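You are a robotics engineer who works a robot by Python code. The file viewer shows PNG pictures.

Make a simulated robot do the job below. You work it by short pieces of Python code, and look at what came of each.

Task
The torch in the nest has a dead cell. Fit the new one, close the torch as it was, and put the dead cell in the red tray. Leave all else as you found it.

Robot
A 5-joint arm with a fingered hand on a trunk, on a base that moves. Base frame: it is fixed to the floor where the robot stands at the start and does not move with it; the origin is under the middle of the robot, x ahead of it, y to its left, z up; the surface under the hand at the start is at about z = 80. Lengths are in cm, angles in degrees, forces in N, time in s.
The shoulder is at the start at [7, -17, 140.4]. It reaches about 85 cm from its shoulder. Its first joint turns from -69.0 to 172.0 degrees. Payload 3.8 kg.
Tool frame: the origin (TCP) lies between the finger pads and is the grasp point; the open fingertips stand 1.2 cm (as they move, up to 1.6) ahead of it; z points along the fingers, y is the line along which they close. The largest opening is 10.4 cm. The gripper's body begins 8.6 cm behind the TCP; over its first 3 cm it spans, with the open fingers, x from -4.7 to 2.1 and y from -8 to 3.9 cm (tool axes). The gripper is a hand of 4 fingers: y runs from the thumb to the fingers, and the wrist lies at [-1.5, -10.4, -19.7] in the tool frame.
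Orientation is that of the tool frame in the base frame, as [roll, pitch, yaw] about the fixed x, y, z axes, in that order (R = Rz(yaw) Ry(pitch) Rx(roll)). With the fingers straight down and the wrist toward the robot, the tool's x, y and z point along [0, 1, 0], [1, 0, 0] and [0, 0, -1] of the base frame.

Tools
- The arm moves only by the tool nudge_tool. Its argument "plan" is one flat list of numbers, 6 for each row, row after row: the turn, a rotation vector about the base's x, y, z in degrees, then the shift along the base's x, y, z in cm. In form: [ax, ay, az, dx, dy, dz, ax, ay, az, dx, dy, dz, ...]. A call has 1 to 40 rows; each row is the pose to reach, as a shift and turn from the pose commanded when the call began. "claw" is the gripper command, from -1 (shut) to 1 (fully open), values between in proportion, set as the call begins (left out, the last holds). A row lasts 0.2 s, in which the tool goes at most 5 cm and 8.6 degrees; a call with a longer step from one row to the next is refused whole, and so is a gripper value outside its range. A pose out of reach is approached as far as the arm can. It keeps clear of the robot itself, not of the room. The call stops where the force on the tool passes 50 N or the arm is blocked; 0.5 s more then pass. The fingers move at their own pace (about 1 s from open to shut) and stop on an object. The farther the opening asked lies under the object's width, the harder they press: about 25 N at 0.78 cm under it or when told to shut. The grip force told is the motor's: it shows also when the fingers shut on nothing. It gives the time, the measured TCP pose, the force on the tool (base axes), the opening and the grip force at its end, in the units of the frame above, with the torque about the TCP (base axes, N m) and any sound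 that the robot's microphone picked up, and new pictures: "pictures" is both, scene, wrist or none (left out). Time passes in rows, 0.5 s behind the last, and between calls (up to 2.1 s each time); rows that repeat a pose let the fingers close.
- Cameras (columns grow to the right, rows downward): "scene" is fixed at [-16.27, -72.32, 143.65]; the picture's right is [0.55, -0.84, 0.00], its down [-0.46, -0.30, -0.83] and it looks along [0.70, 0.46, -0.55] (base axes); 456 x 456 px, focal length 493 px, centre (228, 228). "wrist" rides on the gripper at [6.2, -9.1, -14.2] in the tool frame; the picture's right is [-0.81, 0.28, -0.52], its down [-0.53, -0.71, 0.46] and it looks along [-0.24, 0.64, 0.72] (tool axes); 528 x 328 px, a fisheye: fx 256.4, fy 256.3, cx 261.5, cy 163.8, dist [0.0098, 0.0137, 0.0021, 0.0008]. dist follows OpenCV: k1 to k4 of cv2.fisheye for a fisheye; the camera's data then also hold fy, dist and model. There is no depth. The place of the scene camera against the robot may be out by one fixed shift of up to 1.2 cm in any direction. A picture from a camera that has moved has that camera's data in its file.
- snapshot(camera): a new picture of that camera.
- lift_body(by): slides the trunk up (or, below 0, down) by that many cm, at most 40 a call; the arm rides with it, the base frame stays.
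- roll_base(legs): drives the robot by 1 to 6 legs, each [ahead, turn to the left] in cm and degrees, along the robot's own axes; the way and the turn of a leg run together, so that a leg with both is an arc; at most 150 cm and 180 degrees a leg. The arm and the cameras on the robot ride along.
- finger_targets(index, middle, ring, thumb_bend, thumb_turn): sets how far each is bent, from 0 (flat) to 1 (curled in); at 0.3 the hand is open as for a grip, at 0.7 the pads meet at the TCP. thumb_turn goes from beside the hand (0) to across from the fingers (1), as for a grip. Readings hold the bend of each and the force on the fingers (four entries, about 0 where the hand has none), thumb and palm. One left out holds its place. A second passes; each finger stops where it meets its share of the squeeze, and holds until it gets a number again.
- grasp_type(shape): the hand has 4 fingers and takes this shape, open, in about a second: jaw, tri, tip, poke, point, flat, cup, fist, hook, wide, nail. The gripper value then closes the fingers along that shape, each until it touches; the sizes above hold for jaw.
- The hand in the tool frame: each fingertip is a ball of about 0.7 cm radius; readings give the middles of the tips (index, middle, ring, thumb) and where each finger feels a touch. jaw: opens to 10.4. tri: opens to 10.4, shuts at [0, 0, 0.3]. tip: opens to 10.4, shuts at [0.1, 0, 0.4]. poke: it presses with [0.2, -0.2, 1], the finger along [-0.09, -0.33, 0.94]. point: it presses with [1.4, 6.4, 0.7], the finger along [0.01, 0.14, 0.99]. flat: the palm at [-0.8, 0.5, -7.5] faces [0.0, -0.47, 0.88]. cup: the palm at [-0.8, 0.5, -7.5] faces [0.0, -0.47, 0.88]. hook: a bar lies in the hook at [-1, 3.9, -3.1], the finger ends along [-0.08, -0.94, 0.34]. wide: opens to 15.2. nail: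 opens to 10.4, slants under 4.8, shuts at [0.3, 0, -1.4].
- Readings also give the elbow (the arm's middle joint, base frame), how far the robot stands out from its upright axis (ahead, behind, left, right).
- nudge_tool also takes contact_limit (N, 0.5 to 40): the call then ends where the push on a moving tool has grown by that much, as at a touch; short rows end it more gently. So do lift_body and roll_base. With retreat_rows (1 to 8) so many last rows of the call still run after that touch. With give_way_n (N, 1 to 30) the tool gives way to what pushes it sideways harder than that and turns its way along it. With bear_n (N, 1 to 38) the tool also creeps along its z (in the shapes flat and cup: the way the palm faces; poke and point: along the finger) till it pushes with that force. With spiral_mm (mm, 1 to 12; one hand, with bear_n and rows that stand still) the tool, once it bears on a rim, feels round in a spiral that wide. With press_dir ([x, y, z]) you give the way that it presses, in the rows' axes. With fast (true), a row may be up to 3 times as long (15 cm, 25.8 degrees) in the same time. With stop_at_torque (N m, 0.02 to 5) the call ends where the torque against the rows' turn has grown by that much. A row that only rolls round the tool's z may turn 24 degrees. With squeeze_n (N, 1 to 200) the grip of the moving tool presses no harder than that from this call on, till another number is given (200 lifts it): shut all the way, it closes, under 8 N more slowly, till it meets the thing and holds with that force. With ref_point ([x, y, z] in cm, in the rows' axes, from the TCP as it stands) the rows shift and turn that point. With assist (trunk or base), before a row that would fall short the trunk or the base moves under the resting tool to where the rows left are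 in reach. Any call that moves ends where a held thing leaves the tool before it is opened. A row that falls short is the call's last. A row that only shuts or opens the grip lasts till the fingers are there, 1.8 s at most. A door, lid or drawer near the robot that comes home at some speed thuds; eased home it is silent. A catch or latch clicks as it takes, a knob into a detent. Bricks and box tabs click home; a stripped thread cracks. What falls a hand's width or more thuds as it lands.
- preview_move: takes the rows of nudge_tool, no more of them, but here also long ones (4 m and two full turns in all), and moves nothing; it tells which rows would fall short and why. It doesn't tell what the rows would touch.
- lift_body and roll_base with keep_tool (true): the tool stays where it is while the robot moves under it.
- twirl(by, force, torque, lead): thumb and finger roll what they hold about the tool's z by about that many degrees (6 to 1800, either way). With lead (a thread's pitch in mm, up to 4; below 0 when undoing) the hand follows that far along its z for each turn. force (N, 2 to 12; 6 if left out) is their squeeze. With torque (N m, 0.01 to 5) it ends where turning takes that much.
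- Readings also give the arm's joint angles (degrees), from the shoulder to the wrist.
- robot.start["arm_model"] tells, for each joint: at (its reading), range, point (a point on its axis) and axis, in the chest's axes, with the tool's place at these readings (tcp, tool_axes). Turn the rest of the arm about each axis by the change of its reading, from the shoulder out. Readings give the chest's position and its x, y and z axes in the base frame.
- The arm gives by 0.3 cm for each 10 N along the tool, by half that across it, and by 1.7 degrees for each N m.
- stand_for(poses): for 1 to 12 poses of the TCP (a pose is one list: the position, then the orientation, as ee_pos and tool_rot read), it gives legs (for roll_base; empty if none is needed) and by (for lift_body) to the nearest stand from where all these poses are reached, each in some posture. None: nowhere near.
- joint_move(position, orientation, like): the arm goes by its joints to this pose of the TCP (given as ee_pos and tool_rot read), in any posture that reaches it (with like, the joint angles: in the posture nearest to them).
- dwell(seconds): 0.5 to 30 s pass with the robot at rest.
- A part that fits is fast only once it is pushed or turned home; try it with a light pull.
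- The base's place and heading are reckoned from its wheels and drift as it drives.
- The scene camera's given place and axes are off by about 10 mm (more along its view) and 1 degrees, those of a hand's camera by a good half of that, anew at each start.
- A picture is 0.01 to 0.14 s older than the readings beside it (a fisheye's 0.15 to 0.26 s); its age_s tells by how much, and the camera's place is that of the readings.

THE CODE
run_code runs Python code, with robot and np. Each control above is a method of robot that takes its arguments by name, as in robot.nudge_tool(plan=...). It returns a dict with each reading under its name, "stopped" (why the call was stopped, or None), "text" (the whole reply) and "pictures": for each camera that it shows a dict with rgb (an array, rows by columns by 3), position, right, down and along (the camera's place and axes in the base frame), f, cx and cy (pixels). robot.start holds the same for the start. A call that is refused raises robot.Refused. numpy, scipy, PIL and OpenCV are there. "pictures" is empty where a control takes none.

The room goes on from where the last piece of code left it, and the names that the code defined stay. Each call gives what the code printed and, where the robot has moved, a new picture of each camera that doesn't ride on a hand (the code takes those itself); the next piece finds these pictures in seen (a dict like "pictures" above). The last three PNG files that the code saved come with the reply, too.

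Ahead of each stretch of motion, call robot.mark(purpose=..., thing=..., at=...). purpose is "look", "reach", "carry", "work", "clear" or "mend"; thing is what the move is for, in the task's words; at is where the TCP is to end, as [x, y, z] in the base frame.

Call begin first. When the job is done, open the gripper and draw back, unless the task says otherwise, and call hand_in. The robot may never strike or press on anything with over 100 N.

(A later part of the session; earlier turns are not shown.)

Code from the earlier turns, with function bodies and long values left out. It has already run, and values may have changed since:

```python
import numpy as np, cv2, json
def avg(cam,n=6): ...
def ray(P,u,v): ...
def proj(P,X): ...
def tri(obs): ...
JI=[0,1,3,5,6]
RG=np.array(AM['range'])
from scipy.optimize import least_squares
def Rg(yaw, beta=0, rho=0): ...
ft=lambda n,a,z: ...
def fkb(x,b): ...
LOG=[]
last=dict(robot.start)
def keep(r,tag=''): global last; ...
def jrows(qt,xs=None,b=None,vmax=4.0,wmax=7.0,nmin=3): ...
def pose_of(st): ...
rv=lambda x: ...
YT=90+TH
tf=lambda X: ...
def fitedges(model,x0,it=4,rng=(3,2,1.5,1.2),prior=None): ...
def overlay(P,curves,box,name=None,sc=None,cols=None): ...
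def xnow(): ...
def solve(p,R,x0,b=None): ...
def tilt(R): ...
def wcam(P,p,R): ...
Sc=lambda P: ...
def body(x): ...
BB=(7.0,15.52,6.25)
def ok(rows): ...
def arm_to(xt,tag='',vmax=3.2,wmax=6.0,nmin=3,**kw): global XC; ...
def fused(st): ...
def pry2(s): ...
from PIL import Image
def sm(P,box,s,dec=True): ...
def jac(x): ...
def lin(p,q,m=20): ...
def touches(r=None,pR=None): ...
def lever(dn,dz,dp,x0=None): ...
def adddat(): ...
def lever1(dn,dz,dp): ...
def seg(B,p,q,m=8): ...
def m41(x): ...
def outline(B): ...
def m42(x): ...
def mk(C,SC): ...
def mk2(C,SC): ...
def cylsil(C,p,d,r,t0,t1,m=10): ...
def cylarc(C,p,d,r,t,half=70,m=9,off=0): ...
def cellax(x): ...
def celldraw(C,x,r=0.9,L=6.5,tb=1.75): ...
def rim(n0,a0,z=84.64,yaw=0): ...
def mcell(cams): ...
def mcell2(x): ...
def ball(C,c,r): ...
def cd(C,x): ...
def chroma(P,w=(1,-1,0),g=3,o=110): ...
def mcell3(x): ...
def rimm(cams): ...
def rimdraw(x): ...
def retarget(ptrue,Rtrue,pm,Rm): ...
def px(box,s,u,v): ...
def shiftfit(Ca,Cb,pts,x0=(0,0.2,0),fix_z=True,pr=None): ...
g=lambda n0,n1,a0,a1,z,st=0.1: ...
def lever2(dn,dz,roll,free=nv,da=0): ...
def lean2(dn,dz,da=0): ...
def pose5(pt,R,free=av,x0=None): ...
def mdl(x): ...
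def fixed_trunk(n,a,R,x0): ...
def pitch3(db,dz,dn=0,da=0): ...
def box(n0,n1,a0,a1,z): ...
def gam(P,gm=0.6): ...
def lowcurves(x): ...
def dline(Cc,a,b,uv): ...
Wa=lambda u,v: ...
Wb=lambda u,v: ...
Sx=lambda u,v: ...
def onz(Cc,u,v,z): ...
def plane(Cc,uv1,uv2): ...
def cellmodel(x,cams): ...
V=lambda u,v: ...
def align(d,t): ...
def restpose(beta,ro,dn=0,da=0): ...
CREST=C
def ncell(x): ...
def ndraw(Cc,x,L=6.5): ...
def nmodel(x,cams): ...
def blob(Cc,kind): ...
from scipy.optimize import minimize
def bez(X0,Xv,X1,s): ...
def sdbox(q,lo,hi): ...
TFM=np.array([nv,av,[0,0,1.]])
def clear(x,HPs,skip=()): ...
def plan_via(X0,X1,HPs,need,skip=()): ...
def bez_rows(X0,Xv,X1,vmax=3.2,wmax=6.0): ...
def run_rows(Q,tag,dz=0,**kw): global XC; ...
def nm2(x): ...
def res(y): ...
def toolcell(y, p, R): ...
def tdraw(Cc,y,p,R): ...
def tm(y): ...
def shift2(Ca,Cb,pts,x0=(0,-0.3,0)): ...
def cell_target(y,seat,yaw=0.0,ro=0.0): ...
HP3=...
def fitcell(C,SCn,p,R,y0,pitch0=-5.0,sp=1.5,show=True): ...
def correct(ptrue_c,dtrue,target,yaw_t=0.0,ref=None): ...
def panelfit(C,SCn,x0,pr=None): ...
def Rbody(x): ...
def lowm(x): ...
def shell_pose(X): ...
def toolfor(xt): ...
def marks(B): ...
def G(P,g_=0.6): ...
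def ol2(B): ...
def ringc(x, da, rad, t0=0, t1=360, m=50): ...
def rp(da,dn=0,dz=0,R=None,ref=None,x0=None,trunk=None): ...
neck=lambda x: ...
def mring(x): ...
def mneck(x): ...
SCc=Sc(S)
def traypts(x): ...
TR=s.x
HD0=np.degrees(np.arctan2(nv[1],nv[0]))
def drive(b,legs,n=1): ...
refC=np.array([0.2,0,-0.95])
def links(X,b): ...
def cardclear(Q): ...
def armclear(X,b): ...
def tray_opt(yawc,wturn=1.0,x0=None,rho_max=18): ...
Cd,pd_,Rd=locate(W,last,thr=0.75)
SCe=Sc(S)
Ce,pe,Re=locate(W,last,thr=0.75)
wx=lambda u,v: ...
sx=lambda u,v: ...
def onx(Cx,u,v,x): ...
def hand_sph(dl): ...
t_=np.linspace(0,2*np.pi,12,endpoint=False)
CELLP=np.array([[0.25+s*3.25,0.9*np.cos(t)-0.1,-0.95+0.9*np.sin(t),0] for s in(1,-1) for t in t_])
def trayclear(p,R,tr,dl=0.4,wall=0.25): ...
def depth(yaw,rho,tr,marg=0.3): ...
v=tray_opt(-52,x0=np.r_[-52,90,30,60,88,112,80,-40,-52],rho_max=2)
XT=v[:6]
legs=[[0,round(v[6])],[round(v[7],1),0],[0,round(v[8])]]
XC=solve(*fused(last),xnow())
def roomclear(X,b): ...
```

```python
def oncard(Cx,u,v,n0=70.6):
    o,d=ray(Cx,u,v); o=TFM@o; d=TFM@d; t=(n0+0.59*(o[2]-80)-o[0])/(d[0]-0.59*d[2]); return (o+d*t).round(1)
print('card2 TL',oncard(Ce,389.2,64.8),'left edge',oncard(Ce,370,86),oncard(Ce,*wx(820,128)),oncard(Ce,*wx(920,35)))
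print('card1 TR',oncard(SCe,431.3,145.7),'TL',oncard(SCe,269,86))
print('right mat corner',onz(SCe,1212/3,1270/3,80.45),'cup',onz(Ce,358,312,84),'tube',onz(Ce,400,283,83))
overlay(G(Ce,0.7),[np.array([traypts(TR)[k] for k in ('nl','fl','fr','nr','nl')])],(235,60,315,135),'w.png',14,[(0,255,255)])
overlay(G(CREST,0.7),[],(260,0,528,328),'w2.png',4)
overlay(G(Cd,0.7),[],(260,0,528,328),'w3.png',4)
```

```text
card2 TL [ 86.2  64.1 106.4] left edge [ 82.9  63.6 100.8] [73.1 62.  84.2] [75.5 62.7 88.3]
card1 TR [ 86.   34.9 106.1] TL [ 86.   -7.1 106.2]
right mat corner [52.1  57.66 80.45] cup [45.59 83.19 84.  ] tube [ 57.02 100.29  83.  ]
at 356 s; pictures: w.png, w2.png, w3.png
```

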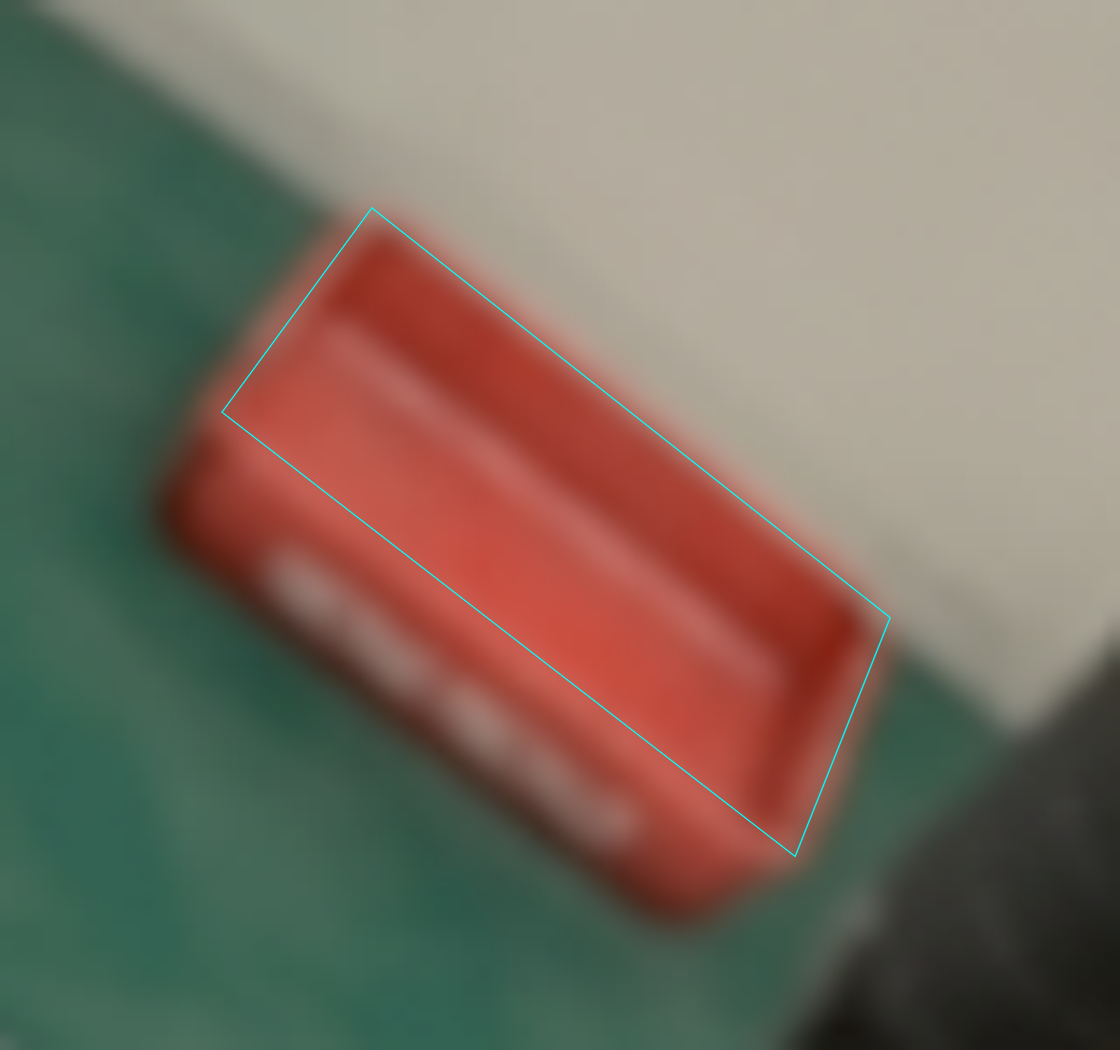

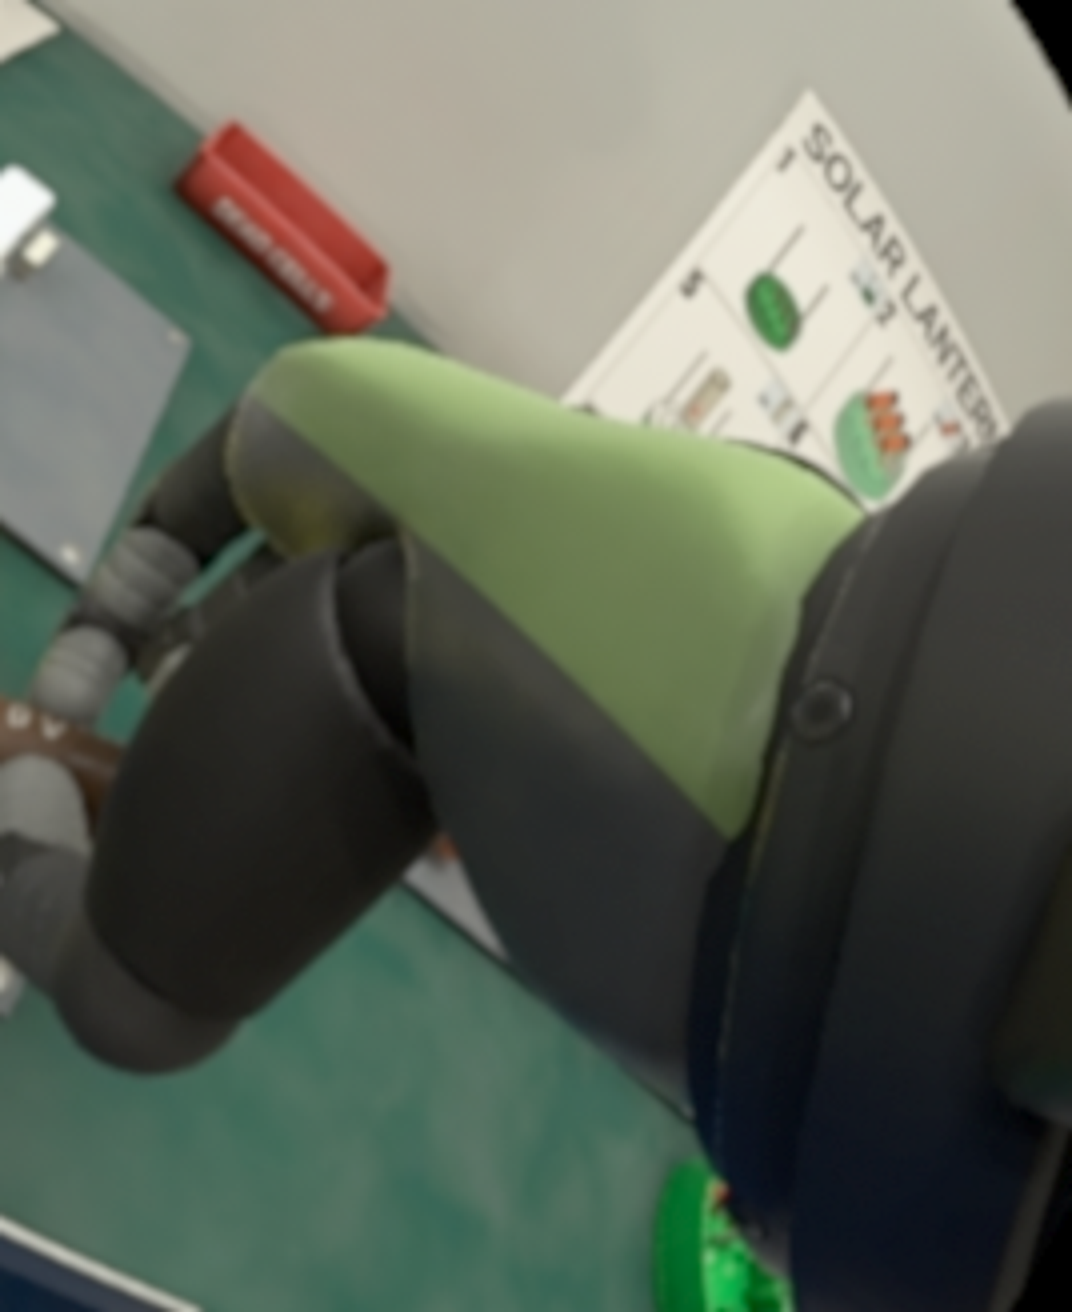

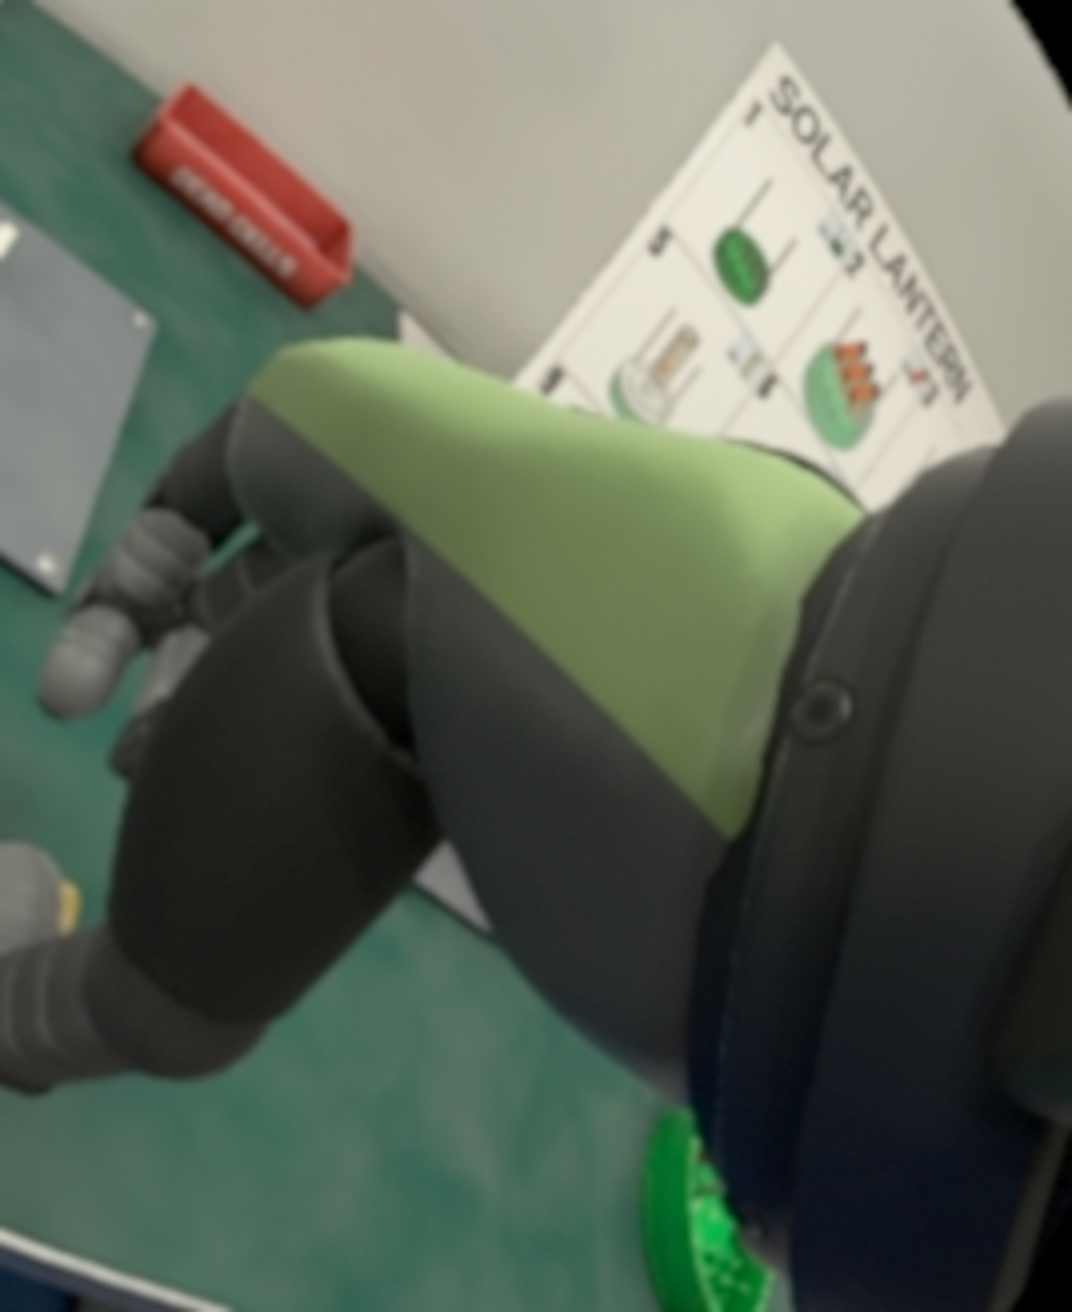

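```python
def trayedges(x):
    n,a,w,l,zt,yaw=x; B=body([n,a,0,yaw,0,0]); sg=lambda p,q,m=8:B(np.linspace(p,q,m)); E=[]
    for Cx in (Ce,Cd):
        E+=[(Cx,sg([w/2,-l/2+1,zt],[w/2,l/2-1,zt])),(Cx,sg([-w/2,-l/2+1,80.15],[-w/2,l/2-1,80.15])),(Cx,sg([-w/2+1,-l/2,zt],[w/2-1,-l/2,zt],5)),(Cx,sg([-w/2+1,l/2,zt],[w/2-1,l/2,zt],5))]
    E+=[(SCe,sg([-w/2+1,-l/2,zt],[w/2-3,-l/2,zt],5)),(SCe,sg([-w/2,-l/2+1,80.15],[-w/2,-l/2+4,80.15],5)),(SCe,sg([-w/2,-l/2+1,zt],[-w/2,-l/2+4,zt],5))]
    return E
TR2,e=fitedges(trayedges,np.r_[TR[:2],8,12.2,82.8,-2],rng=(2,1.5,1.2,1)); print(TR2,e)
overlay(G(Ce,0.7),[c for P,c in trayedges(TR2) if P is Ce],(235,60,315,135),'w.png',10,[(0,255,255)]*4)
overlay(G(SCe,0.7),[c for P,c in trayedges(TR2) if P is SCe],(416,255,456,325),'s.png',12,[(0,255,255)]*4)
def cardclear(Q):
    Q=np.atleast_2d(Q)@TFM.T
    dface=(70.6+0.59*(Q[:,2]-80)-Q[:,0])*0.86; dside=np.minimum(Q[:,1]-35.3,61.8-Q[:,1]); dtop=Q[:,2]-106.5
    return np.sqrt(np.maximum(dface,0)**2+np.maximum(dside,0)**2+np.maximum(dtop,0)**2)
def tray_opt2(x0,tr,yawc=None,betac=None,need=4.5):
    def un_(v): 
        legs=[[0,v[6]],[v[7],0],[0,v[8]]]; return v[:6],legs,drive(BB,legs)[-1]
    def parts(v):
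        X,legs,b=un_(v); p,R,pts=links(X,b); Rt=TFM@R; xa=Rt[:,0]; cz=(p+CELLP[:,:3]@R.T)[:,2]
        return X,legs,b,p,R,pts,np.degrees(np.arctan2(xa[0],-xa[1])),np.degrees(np.arcsin(Rt[2,1])),np.degrees(np.arcsin(xa[2])),cz
    def f(v):
        X,legs,b,p,R,pts,yaw,rho,beta,cz=parts(v); bn=tf(np.r_[b[:2],0])[0]; c=tf(p+R@refC)
        lim=np.minimum(X[:5]-RG[JI,0],RG[JI,1]-X[:5])
        return np.r_[3*np.maximum(abs(c[:2]-tr[:2])-1.0,0),0.3*(c[:2]-tr[:2]),2*(c[2]-81.25),20*max(0,80.4-cz.min()),25*max(0,0.3-trayclear(p,R,tr)),0 if yawc is None else 0.3*(yaw-yawc),0 if betac is None else 0.3*(beta-betac),
            3*max(0,bn-10.5),np.maximum(0,8-lim),max(0,30-X[2]),2*max(0,need-armclear(X,b)),max(0,110-X[5]),0.02*v[6],0.06*v[7],0.02*v[8]]
    s=least_squares(f,x0,x_scale=[1,1,1,1,1,.5,1,.5,1],diff_step=1e-4,max_nfev=150); X,legs,b,p,R,pts,yaw,rho,beta,cz=parts(s.x)
    print('cost %.1f'%s.cost,X.round(1),np.round(legs,1).tolist(),'base',tf(np.r_[b[:2],b[2]-HD0]).round(1),'yaw %.0f rho %.0f beta %.0f'%(yaw,rho,beta),'cell',tf(p+R@refC),'low %.2f'%cz.min(),'tray %.2f card %.1f'%(trayclear(p,R,tr),armclear(X,b)),'wrist',tf(pts[3]).round(0))
    return s.x
V={}
for y,be in ((0,0),(-15,0),(15,0),(0,20),(0,-20),(-25,-20),(-25,20),(25,20),(25,-20)):
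    V[y,be]=tray_opt2(np.r_[-47,84,30,30,112,113,82,-29,-58],TR2,y,be)
V['o']=tray_opt2(np.r_[54,49,30,-70,50,112,83,-27,-79],TR2,52,0)
```

```text
[84.65 51.34  7.74 12.37 82.48 -1.34] 0.5764960403060096
cost 235.9 [-47.1  83.9  30.   30.  112.  113. ] [[0.0, 81.7], [-29.0, 0.0], [0.0, -58.2]] base [ 9.4 11.3 45.4] yaw -5 rho 11 beta -2 cell [86.09 54.01 81.51] low 80.52 tray -0.49 card 1.2 wrist [72. 56. 98.]
cost 163.8 [-49.1  84.7  30.3  29.6 109.8 113.2] [[0.0, 81.1], [-27.6, 0.0], [0.0, -56.5]] base [ 8.7 10.1 46.4] yaw -8 rho 10 beta -5 cell [86.07 51.8  81.66] low 80.47 tray -0.40 card 3.7 wrist [73. 54. 99.]
cost 238.2 [-47.   83.9  30.   30.  112.  113. ] [[0.0, 81.6], [-29.0, 0.0], [0.0, -58.1]] base [ 9.3 11.3 45.4] yaw -5 rho 11 beta -2 cell [86.06 54.08 81.54] low 80.55 tray -0.46 card 1.1 wrist [72. 56. 98.]
cost 265.2 [-47.1  83.9  30.   30.  112.  113. ] [[0.0, 81.7], [-29.0, 0.0], [0.0, -58.1]] base [ 9.4 11.3 45.4] yaw -5 rho 11 beta -2 cell [86.11 53.97 81.49] low 80.50 tray -0.51 card 1.2 wrist [72. 56. 98.]
cost 96.7 [-54.6  86.1  21.9  29.  112.  109.9] [[0.0, 76.2], [-25.7, 0.0], [0.0, -47.9]] base [ 6.2  8.7 50.1] yaw -6 rho 10 beta -13 cell [86.31 52.01 82.29] low 80.64 tray -0.11 card 5.0 wrist [72. 51. 99.]
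cost 237.3 [-49.4  85.   30.7  30.2 109.2 113.2] [[0.0, 81.3], [-28.0, 0.0], [0.0, -56.7]] base [ 8.9 10.4 46.4] yaw -9 rho 9 beta -5 cell [86.19 51.69 81.56] low 80.37 tray -0.52 card 3.6 wrist [73. 54. 99.]
cost 172.9 [-45.6  84.9  31.5  32.8 110.3 112.8] [[0.0, 80.6], [-28.8, 0.0], [0.0, -57.1]] base [ 8.8 11.3 45.3] yaw -9 rho 11 beta 0 cell [86.13 51.13 81.77] low 80.85 tray -0.35 card 2.9 wrist [73. 55. 98.]
cost 295.3 [-47.1  83.9  30.   30.  112.  113. ] [[0.0, 81.7], [-29.0, 0.0], [0.0, -58.2]] base [ 9.4 11.3 45.4] yaw -5 rho 11 beta -2 cell [86.09 54.01 81.51] low 80.52 tray -0.49 card 1.2 wrist [72. 56. 98.]
cost 307.8 [-47.1  83.9  30.   30.  112.  113. ] [[0.0, 81.7], [-29.0, 0.0], [0.0, -58.1]] base [ 9.4 11.3 45.4] yaw -5 rho 11 beta -2 cell [86.13 53.94 81.47] low 80.48 tray -0.53 card 1.3 wrist [72. 56. 98.]
cost 8.4 [ 61.1  41.4  27.4 -69.8  40.  111.5] [[0.0, 77.6], [-30.3, 0.0], [0.0, -78.3]] base [ 7.6 13.1 21.2] yaw 52 rho -6 beta 1 cell [84.44 52.29 81.58] low 80.65 tray 0.32 card 3.9 wrist [ 78.  47. 101.]
at 356 s; pictures: w.png, s.png
```

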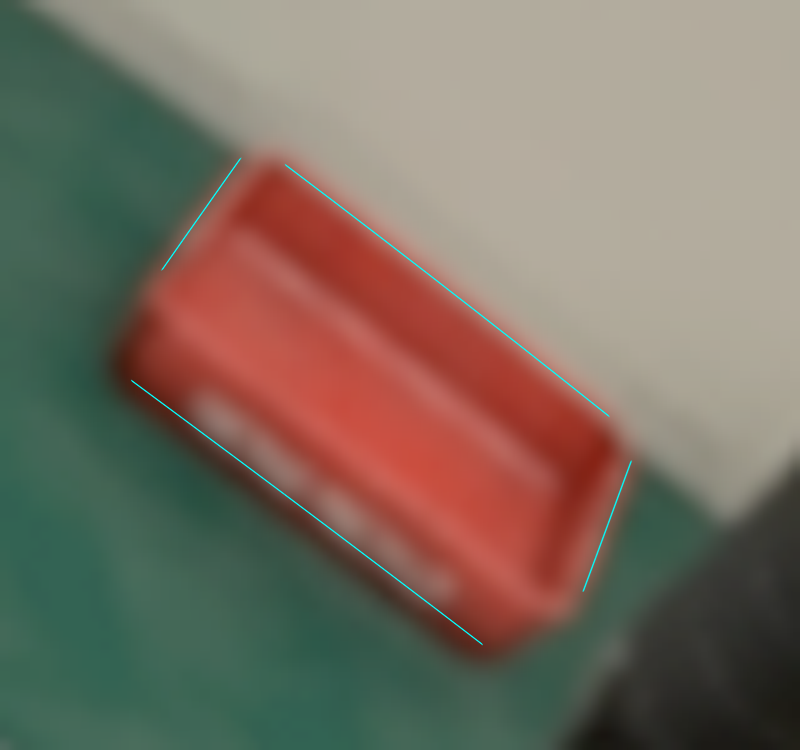

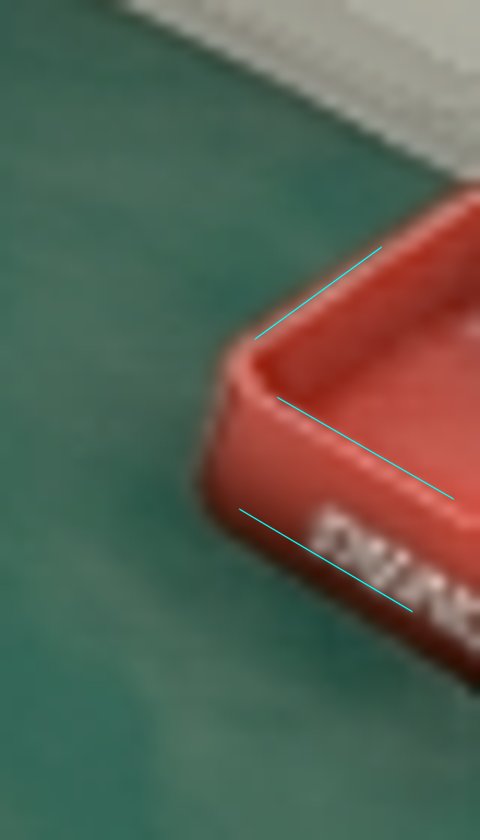

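```python
def redimg(P):
    f=P['f32']; red=(f[...,0]-f[...,1])/(f.sum(2)+20); Q=dict(P); g_=np.clip(128+400*np.clip(red,-0.02,0.16),0,255)
    Q['f32']=np.dstack([g_]*3).astype(np.float32); Q['rgb']=Q['f32'].astype(np.uint8); return Q
from scipy.ndimage import map_coordinates
def redmask(P,box,thr=0.07,sc=4):
    f=cv2.resize(P['f32'][box[1]:box[3],box[0]:box[2]],None,fx=sc,fy=sc,interpolation=cv2.INTER_CUBIC); red=(f[...,0]-f[...,1])/(f.sum(2)+20)
    m=(red>thr).astype(np.uint8); cs,_=cv2.findContours(m,cv2.RETR_EXTERNAL,cv2.CHAIN_APPROX_NONE); c=max(cs,key=len)[:,0,:]
    H,W_=m.shape; c=c[(c[:,0]>1)&(c[:,0]<W_-2)&(c[:,1]>1)&(c[:,1]<H-2)]
    return (c[::4]+0.5)/sc+box[:2]
def traypoly(x,rc=0.9):
    n,a,w,l,zt,yaw=x; B=body([n,a,0,yaw,0,0]); P=[]
    for sn,sa,t0 in ((1,1,0),(-1,1,90),(-1,-1,180),(1,-1,270)):
        for t in np.radians(t0+np.linspace(0,90,5)): P.append([sn*(w/2-rc)+rc*np.cos(t),sa*(l/2-rc)+rc*np.sin(t)])
    P=np.array(P); return B(np.c_[P,np.full(20,zt)]),B(np.c_[P,np.full(20,80.12)])
def hullres(Cx,pts,x):
    h=cv2.convexHull(proj(Cx,np.vstack(traypoly(x))).astype(np.float32)*16)
    return np.array([cv2.pointPolygonTest(h,(float(u*16),float(v*16)),True)/16 for u,v in pts])
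VW=[(Ce,redmask(Ce,(238,66,304,132))),(Cd,redmask(Cd,(285,14,356,84))),(SCe,redmask(SCe,(424,255,456,325)))]
s=least_squares(lambda x:np.concatenate([hullres(Cx,p_,x) for Cx,p_ in VW]),TR2,diff_step=None,loss='soft_l1',f_scale=0.4,jac='3-point',x_scale=0.1,method='trf') if False else None
def fitray(VW,x0,fixed=None):
    x=np.array(x0,float)
    for it in range(8):
        f=lambda y:np.concatenate([hullres(Cx,p_,y) for Cx,p_ in VW]+([fixed(y)] if fixed else [])); r0=f(x); w_=1/np.sqrt(1+(r0/0.5)**2)
        J=np.stack([(f(x+0.03*np.eye(6)[k])-f(x-0.03*np.eye(6)[k]))/0.06 for k in range(6)],1)
        x-=np.linalg.lstsq(J*w_[:,None],r0*w_,rcond=None)[0]
    return x,np.median(abs(f(x)))
TR3,e=fitray(VW,TR2); print(TR3,e)
for yaw,rho in ((0,12),(0,6),(0,0),(-15,6),(-25,3),(20,12),(52,-6)): print(yaw,rho,depth(yaw,rho,TR3,0.25))
```

```text
[84.36 51.33  8.37 12.14 82.96 -1.86] 0.23961808500077988
0 12 (np.float64(2.0), array([0.29, 1.55, 1.  ]))
0 6 (np.float64(1.8), array([0.32, 1.25, 1.  ]))
0 0 (np.float64(1.6), array([ 0.3,  0.5, -1. ]))
-15 6 (np.float64(1.6), array([0.27, 1.25, 1.  ]))
-25 3 (np.float64(1.5), array([ 0.32,  0.95, -1.  ]))
20 12 (np.float64(1.6), array([ 0.3 ,  1.55, -0.5 ]))
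52 -6 (np.float64(0.0), array([ 0.42,  0.05, -1.  ]))
at 356 s; pictures: none, as the robot has not moved
```

```python
def tray_opt3(yawc,rhoc,ca,x0):
    def un_(v): 
        legs=[[0,v[6]],[v[7],0],[0,v[8]]]; return v[:6],legs,drive(BB,legs)[-1]
    ct=ft(TR3[0]+0.05,ca,81.3)
    def f(v):
        X,legs,b=un_(v); p,R,pts=links(X,b); Rt=TFM@R; xa=Rt[:,0]
        yaw=np.degrees(np.arctan2(xa[0],-xa[1])); rho=np.degrees(np.arcsin(Rt[2,1])); bn=tf(np.r_[b[:2],0])[0]
        lim=np.minimum(X[:5]-RG[JI,0],RG[JI,1]-X[:5])
        return np.r_[10*(p+R@refC-ct),100*xa[2],0.5*(yaw-yawc),0.5*(rho-rhoc),3*max(0,bn-9.5),np.maximum(0,8-lim),max(0,32-X[2]),1.0*max(0,5.5-armclear(X,b)),max(0,111-X[5]),0.02*v[6],0.06*v[7],0.02*v[8]]
    s=least_squares(f,x0); X,legs,b=un_(s.x); p,R,pts=links(X,b); Rt=TFM@R
    print('cost %.1f'%s.cost,X.round(1),np.round(legs,1).tolist(),'base',tf(np.r_[b[:2],b[2]-HD0]).round(1),'yaw %.1f rho %.1f'%(np.degrees(np.arctan2(Rt[0,0],-Rt[1,0])),np.degrees(np.arcsin(Rt[2,1]))),'card %.1f tray %.2f'%(armclear(X,b),trayclear(p,R,TR3)),'wrist',tf(pts[3]).round(0),'elbow',tf(pts[2]).round(0),'cam',tf(p+R@[6.2,-9.1,-14.2]).round(1))
    return s.x
x0=np.r_[61,41,30,-70,40,111.5,78,-30,-78]
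for y,ro in ((45,-8),(50,-8),(50,-13),(55,-10),(60,-12),(90,-15)): V[y,ro]=tray_opt3(y,ro,52.3,x0)
print({k:robot.start[k] for k in robot.start if 'trunk' in k or 'chest' in k}, robot.start['text'][:1500])
```

```text
cost 6.1 [ 61.   36.4  32.  -72.7  35.  111. ] [[0.0, 76.2], [-33.6, 0.0], [0.0, -79.2]] base [ 7.3 16.5 18.8] yaw 45.2 rho -7.0 card 3.8 tray 0.01 wrist [ 78.  48. 101.] elbow [ 50.  41. 100.] cam [83.5 42.8 95.6]
cost 5.8 [ 59.8  39.6  32.  -73.9  39.8 110.9] [[0.0, 76.6], [-32.8, 0.0], [0.0, -77.3]] base [ 7.4 15.6 21.1] yaw 50.2 rho -7.0 card 3.9 tray 0.24 wrist [ 78.  47. 101.] elbow [ 50.  40. 100.] cam [84.3 42.7 95.6]
cost 7.2 [ 62.1  35.1  32.  -78.5  39.  110.9] [[0.0, 78.4], [-34.8, 0.0], [0.0, -82.3]] base [ 8.7 17.4 17.9] yaw 50.2 rho -11.8 card 3.4 tray -0.06 wrist [ 79.  48. 102.] elbow [ 51.  42. 101.] cam [85.1 43.7 96.1]
cost 6.1 [ 59.7  40.6  32.  -77.1  44.2 110.9] [[0.0, 77.7], [-32.9, 0.0], [0.0, -77.6]] base [ 8.  15.6 21.9] yaw 55.2 rho -8.9 card 3.8 tray 0.39 wrist [ 79.  47. 101.] elbow [ 51.  40. 101.] cam [85.4 43.2 95.8]
cost 6.4 [ 59.7  41.1  32.  -80.3  48.6 110.9] [[0.0, 78.8], [-33.2, 0.0], [0.0, -78.3]] base [ 8.7 15.8 22.4] yaw 60.2 rho -10.8 card 3.6 tray 0.19 wrist [ 80.  47. 102.] elbow [ 52.  40. 101.] cam [86.4 43.7 96. ]
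cost 6.3 [ 57.7  46.4  31.9 -93.8  79.2 110.9] [[0.0, 79.0], [-36.8, 0.0], [0.0, -71.1]] base [ 9.5 19.3 29.7] yaw 90.1 rho -13.8 card 3.8 tray -0.43 wrist [ 83.  47. 102.] elbow [ 55.  41. 101.] cam [90.4 46.6 96.3]
{'trunk travel left (down, up)': [-85.6, 8.4], 'chest position': [0.09, 0.05, 140.31], 'chest axes': [[1.0, 0.0, 0.0], [0.0, 1.0, 0.0003], [0.0, -0.0003, 1.0]]} t: 0.0
ee_pos: [40.8, -64.24, 104.83]
tool_rot: [180.0, 0.0, 90.0]
wrist_force: [-1.0, 0.0, -0.3]
torque: [0.0, 0.02, 0.0]
grip_width: 10.39
grip_force: 0.1
shape: jaw
bend: [0.3, 0.3, 0.3, 0.3, 0.97]
finger forces: [0.0, 0.1, 0.0, 0.0, 0.0, 0.0]
fingertips: [[0.59, 5.85, 0.33], [-1.11, 5.87, 0.36], [-2.77, 5.88, 0.01], [-0.04, -5.93, 0.2]]
joint angles: [-53.0, 100.6, 0.0, 62.6, 0.0, 27.4, 100.6]
elbow: [14.02, -50.28, 141.71]
trunk travel left (down, up): [-85.6, 8.4]
robot x, y, heading: [-0.14, -0.17, 0.0]
stands out: [48.4, 27.2, 30.9, 70.7]
chest position: [0.09, 0.05, 140.31]
chest axes: [[1.0, 0.0, 0.0], [0.0, 1.0, 0.0003], [0.0, -0.0003, 1.0]]
at 356 s; pictures: none, as the robot has not moved
```

```python
v=tray_opt3(54,-6,52.2,x0); XT=v[:6]; legs=[[0,round(v[6],1)],[round(v[7],1),0],[0,round(v[8],1)]]
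def roomclear(X,b):
    p,R,pts=links(X,b); H=np.vstack([HP3,CELLP[:,:3],hand_sph(0)[:,:3]])@R.T+p
    Qw=np.vstack([H,np.linspace(pts[2],pts[3],5)]); Q=Qw@TFM.T; rad=np.r_[np.full(len(H),1.2),np.full(5,6.0)]; rad[:len(HP3)]=3
    return min((cardclear(Qw)-rad).min(),(91.6-Q[:,0]-rad).min(),(Q[:,2]-rad-92).min()+5)
bs=[BB]+drive(BB,legs,8); bE=bs[-1]; X0=XC.copy(); X1=np.r_[XT[:5],XC[5]]
def tcost(q,verb=False):
    Xk=np.r_[q,XC[5]]; ss=np.linspace(0,1,9)
    c1=min(roomclear(X0+(Xk-X0)*s,BB) for s in ss); c2=min(roomclear(Xk,b) for b in bs); c3=min(roomclear(Xk+(X1-Xk)*s,bE) for s in ss[:-1])
    P1=np.array([fkb(X0+(Xk-X0)*s,BB)[0] for s in ss]); P2=np.array([fkb(Xk+(X1-Xk)*s,bE)[0] for s in ss]); L=np.linalg.norm(np.diff(P1,axis=0),axis=1).sum()+np.linalg.norm(np.diff(P2,axis=0),axis=1).sum()
    down=[np.degrees(np.arccos(-fkb(X,BB)[1][2,2])) for X in [X0+(Xk-X0)*s for s in ss]+[Xk+(X1-Xk)*s for s in ss]]
    if verb: print(np.round(q,1),'clear',np.round([c1,c2,c3],1),'len %.0f'%L,'tilt max %.0f'%max(down),'\n',np.round(P1@TFM.T,0).tolist(),'\n',np.round(P2@TFM.T,0).tolist())
    return 3*(max(0,8-c1)**2+max(0,9-c2)**2+max(0,3.5-c3)**2)+0.3*L+0.1*(np.abs(q-X0[:5]).max()+np.abs(q-X1[:5]).max())+0.02*max(0,max(down)-15)**2+0.05*np.abs(q-X1[:5]).sum()
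s=minimize(tcost,np.r_[25,40,70,-80,45],method='Powell',options=dict(xtol=0.5,ftol=1e-3,maxfev=900)); tcost(s.x,True); XK=np.r_[s.x,XC[5]]
rows=jrows(XK,XC,BB,3.0,7.0); print(len(rows),ok(rows))
```

```text
cost 5.6 [ 58.8  41.8  32.  -74.9  43.6 110.9] [[0.0, 76.9], [-32.2, 0.0], [0.0, -76.0]] base [ 7.5 15.  22.8] yaw 54.1 rho -7.0 card 3.9 tray 0.45 wrist [ 78.  47. 101.] elbow [ 51.  40. 100.] cam [84.9 42.7 95.6]
[ 27.6  39.4  69.8 -81.   49.3] clear [ 6.2 -0.8  0.1] len 62 tilt max 20 
 [[43.0, 48.0, 103.0], [48.0, 48.0, 100.0], [52.0, 46.0, 98.0], [57.0, 44.0, 97.0], [61.0, 40.0, 97.0], [65.0, 35.0, 98.0], [68.0, 30.0, 100.0], [71.0, 23.0, 104.0], [73.0, 17.0, 109.0]] 
 [[78.0, 47.0, 109.0], [80.0, 48.0, 110.0], [81.0, 49.0, 111.0], [82.0, 50.0, 112.0], [82.0, 51.0, 113.0], [83.0, 51.0, 114.0], [83.0, 52.0, 115.0], [84.0, 52.0, 116.0], [84.0, 52.0, 116.0]]
31 (True, 'every row is in reach')
at 356 s; pictures: scene
```

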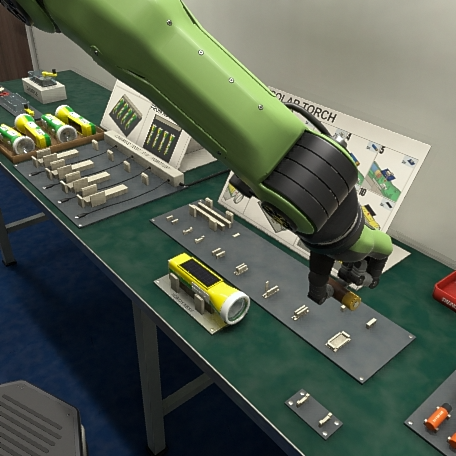

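```python
HALL=np.vstack([HP3,CELLP[::3,:3],hand_sph(0)[::2,:3]]); ic=int(np.argmax(HP3[:,0])); print(HP3)
HR=np.r_[np.full(len(HP3),0.3),np.zeros(len(CELLP[::3])),hand_sph(0)[::2,3]]; HR[ic]=3
def roomclear(X,b):
    p,R,pts=links(X,b); Qw=np.vstack([HALL@R.T+p,np.linspace(pts[2],pts[3],4)]); Q=Qw@TFM.T; rad=np.r_[HR,np.full(4,6.0)]
    return min((cardclear(Qw)-rad).min(),(92.5-Q[:,0]-rad).min(),(Q[:,2]-rad-87.6).min())
def tcost(q,verb=False):
    Xk=np.r_[q,XC[5]]; ss=np.linspace(0,1,7)
    A=[X0+(Xk-X0)*s for s in ss]; B_=[Xk+(X1-Xk)*s for s in ss]
    c1=min(roomclear(X,BB) for X in A); c2=min(roomclear(Xk,b) for b in bs[::2]); c3=min(roomclear(X,bE) for X in B_[:-1])
    F1=[fkb(X,BB) for X in A]; F2=[fkb(X,bE) for X in B_]; P1=np.array([f[0] for f in F1]); P2=np.array([f[0] for f in F2]); L=np.linalg.norm(np.diff(P1,axis=0),axis=1).sum()+np.linalg.norm(np.diff(P2,axis=0),axis=1).sum()
    down=[np.degrees(np.arccos(-f[1][2,2])) for f in F1+F2]
    if verb: print(np.round(q,1),'clear',np.round([c1,c2,c3],1),'len %.0f'%L,'tilt max %.0f'%max(down),'\n',np.round(P1@TFM.T,0).tolist(),'\n',np.round(P2@TFM.T,0).tolist())
    return 3*(max(0,7-c1)**2+max(0,7-c2)**2+max(0,4-c3)**2)+0.3*L+0.1*(np.abs(q-X0[:5]).max()+np.abs(q-X1[:5]).max())+0.02*max(0,max(down)-20)**2+0.03*np.abs(q-X1[:5]).sum()+10*max(0,-105-q[3])
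res=[]
for q_ in ([15,35,100,-100,50],[10,45,90,-85,60]):
    s=minimize(tcost,np.array(q_,float),method='Nelder-Mead',options=dict(maxfev=350,initial_simplex=np.array(q_,float)+np.vstack([np.zeros(5),10*np.eye(5)]))); print(s.fun); tcost(s.x,True); res.append((s.fun,s.x))
```

```text
[[  0.    0.    0. ]
 [  3.7   0.    0.2]
 [ -3.    0.   -0.3]
 [  0.    2.5  -0.7]
 [  0.   -3.   -0.7]
 [ -3.3   3.   -2.5]
 [  6.2  -9.1 -12. ]
 [ -4.7  -8.   -8.6]
 [  2.1   3.9  -8.6]
 [ -1.5 -10.4 -15. ]]
39.911269864390015
[ 12.9  48.6  87.9 -85.9  45.7] clear [9.7 6.8 4.6] len 58 tilt max 25 
 [[43.0, 48.0, 103.0], [50.0, 46.0, 100.0], [56.0, 43.0, 99.0], [61.0, 39.0, 99.0], [65.0, 34.0, 102.0], [67.0, 28.0, 107.0], [68.0, 21.0, 113.0]] 
 [[73.0, 52.0, 113.0], [76.0, 53.0, 113.0], [78.0, 54.0, 114.0], [80.0, 55.0, 114.0], [82.0, 55.0, 115.0], [83.0, 54.0, 116.0], [84.0, 52.0, 116.0]]
39.90904623380152
[ 12.6  48.6  88.4 -85.3  48.5] clear [9.7 6.8 4.6] len 58 tilt max 24 
 [[43.0, 48.0, 103.0], [50.0, 46.0, 100.0], [56.0, 43.0, 99.0], [61.0, 39.0, 99.0], [65.0, 33.0, 102.0], [67.0, 27.0, 107.0], [68.0, 21.0, 113.0]] 
 [[73.0, 52.0, 113.0], [76.0, 53.0, 113.0], [78.0, 54.0, 114.0], [80.0, 55.0, 115.0], [82.0, 54.0, 115.0], [83.0, 54.0, 116.0], [84.0, 52.0, 116.0]]
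at 356 s; pictures: none, as the robot has not moved
```

```python
print('charge card',oncard(SCe,132,36) ,oncard(SCc,220,66))
XK=np.r_[12.7,48.6,88,-85.5,47,XC[5]]
robot.mark(purpose="carry",thing="dead cell",at=[float(v) for v in fkb(XT,bE)[0]])
r=arm_to(XK,'draw arm in',vmax=3.0,wmax=7.0,pictures='none'); touches()
print(xnow(),r['stands out'])
```

```text
charge card [ 86.  -67.9 106.1] [ 86.3 -25.4 106.6]
preview ok for dz [-0.8, -0.5, -0.25, 0, 0.25, 0.5, 0.8]
[draw arm in] t=362.3 stop=None cmd [ 67.79  21.15 112.49] [ -4.33 -21.37  35.87] meas [ 67.68  21.14 112.49] [ -4.33 -21.21  35.95] F(n,a,z) [ 0.4  -0.42 -0.6 ] T [-0.03  0.03  0.03] w 0.98 gf 16.1 chest 147.47
     tips [[0.35, 1.21, -1.27], [-0.73, -0.18, -5.91], [-2.49, -0.38, -6.58], [0.3, -1.52, -1.42]] ff [15.9, 0.1, 0.1, 0.0, 16.6, 0.1] {'touch': [[0.15, 0.7, -0.83], None, None, [0.03, -1.01, -1.03]], "joints allow a turn about the tool's z of": [0.0, 0.0]}
    I  15.9 N tip [ 68.92  21.1  113.78] off [-0.55  0.02 -0.44]
    M   0.1 N tip [ 67.36  19.46 118.2 ] off None
    R   0.1 N tip [ 66.19  20.42 119.34] off None
    T  16.6 N tip [ 66.69  19.56 113.45] off [ 0.24  0.63 -0.19]
[ 12.2   48.6   87.9  -85.1   47.5  147.47] [51.7, 27.2, 30.9, 63.3]
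at 362 s; pictures: scene
```

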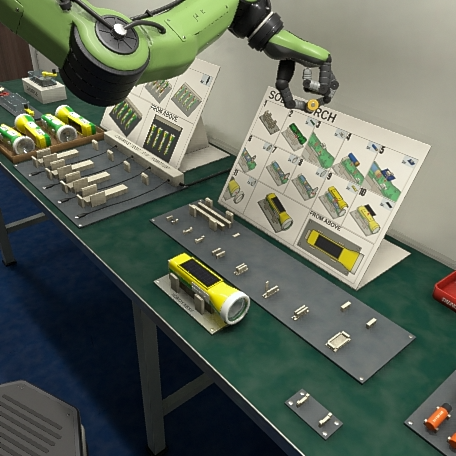

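```python
BB0=BB; print(legs, tf(np.r_[bE[:2],bE[2]]))
r=keep(robot.roll_base(legs=[[float(a),float(b)] for a,b in legs]),'drive to tray')
print(r['stopped'],r['t'],r['robot x, y, heading'],r['chest position'],r['chest axes'],r['grip_width'],r['grip_force'],r.get('heard'),bE)
ca=np.array(r['chest axes']); BB=(r['chest position'][0],r['chest position'][1],float(np.degrees(np.arctan2(ca[0,1],ca[0,0])))); print(BB)
print('reading',tf(pose_of(r)[0]),tilt(pose_of(r)[1]),'model',tf(fkb(xnow(),BB)[0]),tilt(fkb(xnow(),BB)[1]))
S=avg('scene',6); SCf=Sc(S); W=avg('wrist',8); pf,Rf=fused(last); Cf_=wcam(W,pf,Rf)
cv_=[np.vstack([c,c[:1]]) for c in traypoly(TR3)]
overlay(G(Cf_,0.8),cv_,(0,0,528,328),'w.png',3,[(0,255,255)]*2)
```

```text
[[0, np.float64(76.9)], [np.float64(-32.2), 0], [0, np.float64(-76.0)]] [ 7.47 14.99  7.15]
None 371.1 [3.09, -16.73, 7.7] [3.14, -16.47, 147.43] [[0.9911, 0.1333, -0.0004], [-0.1333, 0.9911, 0.0001], [0.0004, -0.0001, 1.0]] 0.94 16.1 None (np.float64(3.1594915426703807), np.float64(-16.450150058909323), np.float64(7.1499999999999915))
(3.14, -16.47, 7.660143269720456)
reading [ 73.7   51.53 112.57] [ -4.45 -21.11  34.54] model [ 73.58  51.39 112.63] [ -4.62 -21.09  34.52]
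at 371 s; pictures: scene, w.png
```

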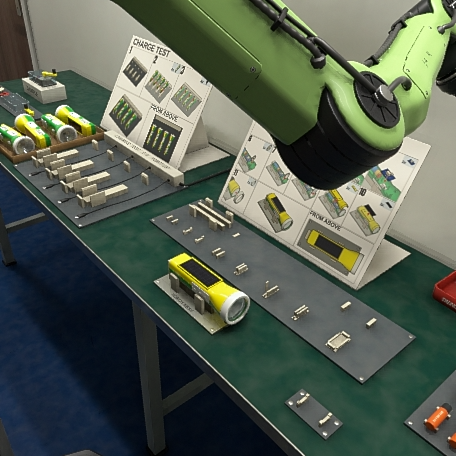

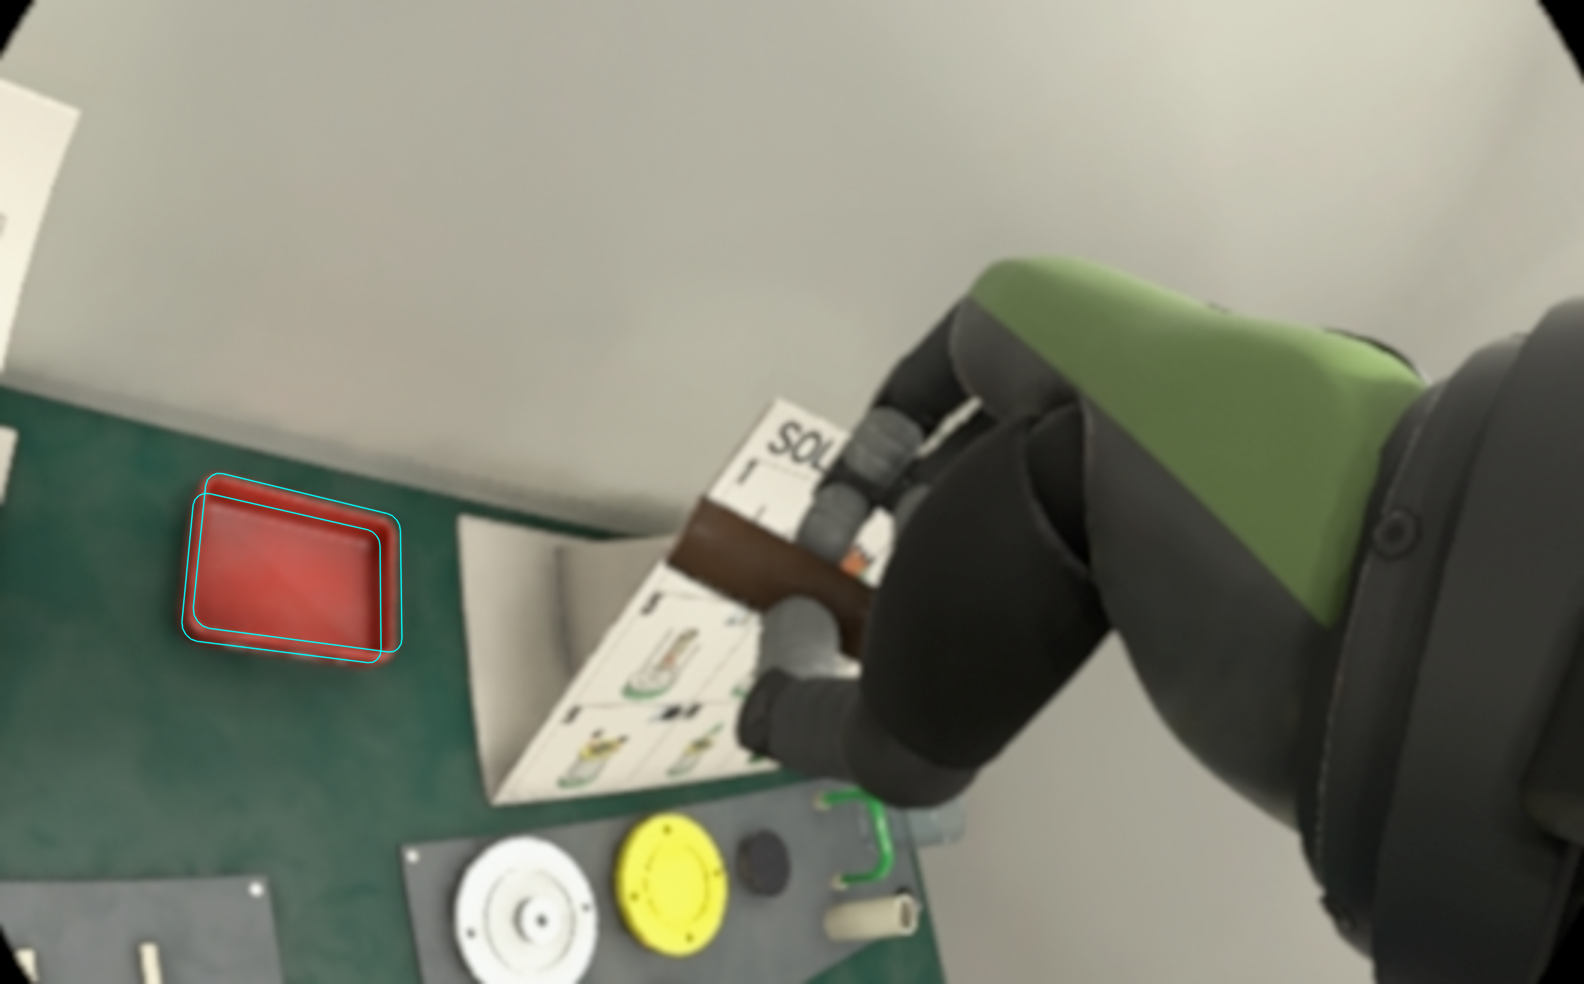

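```python
VWf=[(Cf_,redmask(Cf_,(52,150,142,228)))]
TR4,e=fitray(VWf,TR3,fixed=lambda y:np.r_[(y[4]-82.8)*20]); print(TR4,e)
print('card1 foot',onz(Cf_,17/3,430/3,80.2),'TR',onz(Cf_,80/3,110/3,106.1),'card2 foot',onz(Cf_,460/3,515/3,80.2),onz(Cf_,495/3,803/3,80.2),'TL',onz(Cf_,778/3,397/3,106.2),'mat far right',onz(Cf_,268/3,877/3,80.45))
XC=solve(*fused(last),xnow())
def final(tr,ca,x0,yawc=54,rhoc=-6,dn=0.05):
    ct=ft(tr[0]+dn,ca,81.3)
    def f(X):
        p,R=fkb(X,BB); Rt=TFM@R; xa=Rt[:,0]; yaw=np.degrees(np.arctan2(xa[0],-xa[1])); rho=np.degrees(np.arcsin(Rt[2,1]))
        return np.r_[10*(p+R@refC-ct),60*xa[2],0.5*(yaw-yawc),0.3*(rho-rhoc),max(0,32-X[2])]
    X=least_squares(f,x0).x; p,R=fkb(X,BB); Rt=TFM@R
    print(X.round(1),'cell',tf(p+R@refC),'yaw %.1f rho %.1f beta %.1f'%(np.degrees(np.arctan2(Rt[0,0],-Rt[1,0])),np.degrees(np.arcsin(Rt[2,1])),np.degrees(np.arcsin(Rt[2,0]))),'tray %.2f'%trayclear(p,R,tr),'card %.1f'%min(armclear(X+np.r_[np.zeros(5),h],BB) for h in (0,5,10,15)))
    return X
for y in (50,53,56): XT=final(TR4,TR4[1]+0.8,XT,y)
XT=final(TR4,TR4[1]+0.8,XT,53); Xa=np.r_[XT[:5],XC[5]]
print([round(roomclear(XC+(Xa-XC)*s,BB),1) for s in np.linspace(0,1,9)])
rows=jrows(Xa,XC,BB,1.6,5.0); print(len(rows),ok(rows))
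```

```text
[84.21 51.16  8.64 12.22 82.8  -3.26] 0.11517193220652867
card1 foot [89.83 34.92 80.2 ] TR [ 86.11  34.9  106.1 ] card2 foot [90.59 63.71 80.2 ] [71.35 64.19 80.2 ] TL [ 86.77  64.29 106.2 ] mat far right [68.24 49.15 80.45]
[ 50.6  40.4  31.9 -65.   46.2 117.4] cell [84.26 51.96 81.3 ] yaw 51.0 rho -2.7 beta -0.4 tray 0.44 card 2.8
[ 53.7  41.   32.  -69.6  46.4 115. ] cell [84.26 51.96 81.3 ] yaw 53.5 rho -4.7 beta -0.2 tray 0.62 card 3.2
[ 56.8  42.5  37.  -78.7  46.1 109.8] cell [84.26 51.96 81.3 ] yaw 55.9 rho -6.0 beta 0.1 tray 0.68 card 3.5
[ 61.7  44.2  42.9 -87.1  39.9 102.6] cell [84.26 51.96 81.3 ] yaw 53.0 rho -6.0 beta 0.0 tray 0.53 card 3.4
[np.float64(13.9), np.float64(11.9), np.float64(10.1), np.float64(8.6), np.float64(7.3), np.float64(6.1), np.float64(5.2), np.float64(4.3), np.float64(3.6)]
19 (True, 'every row is in reach')
at 371 s; pictures: scene
```

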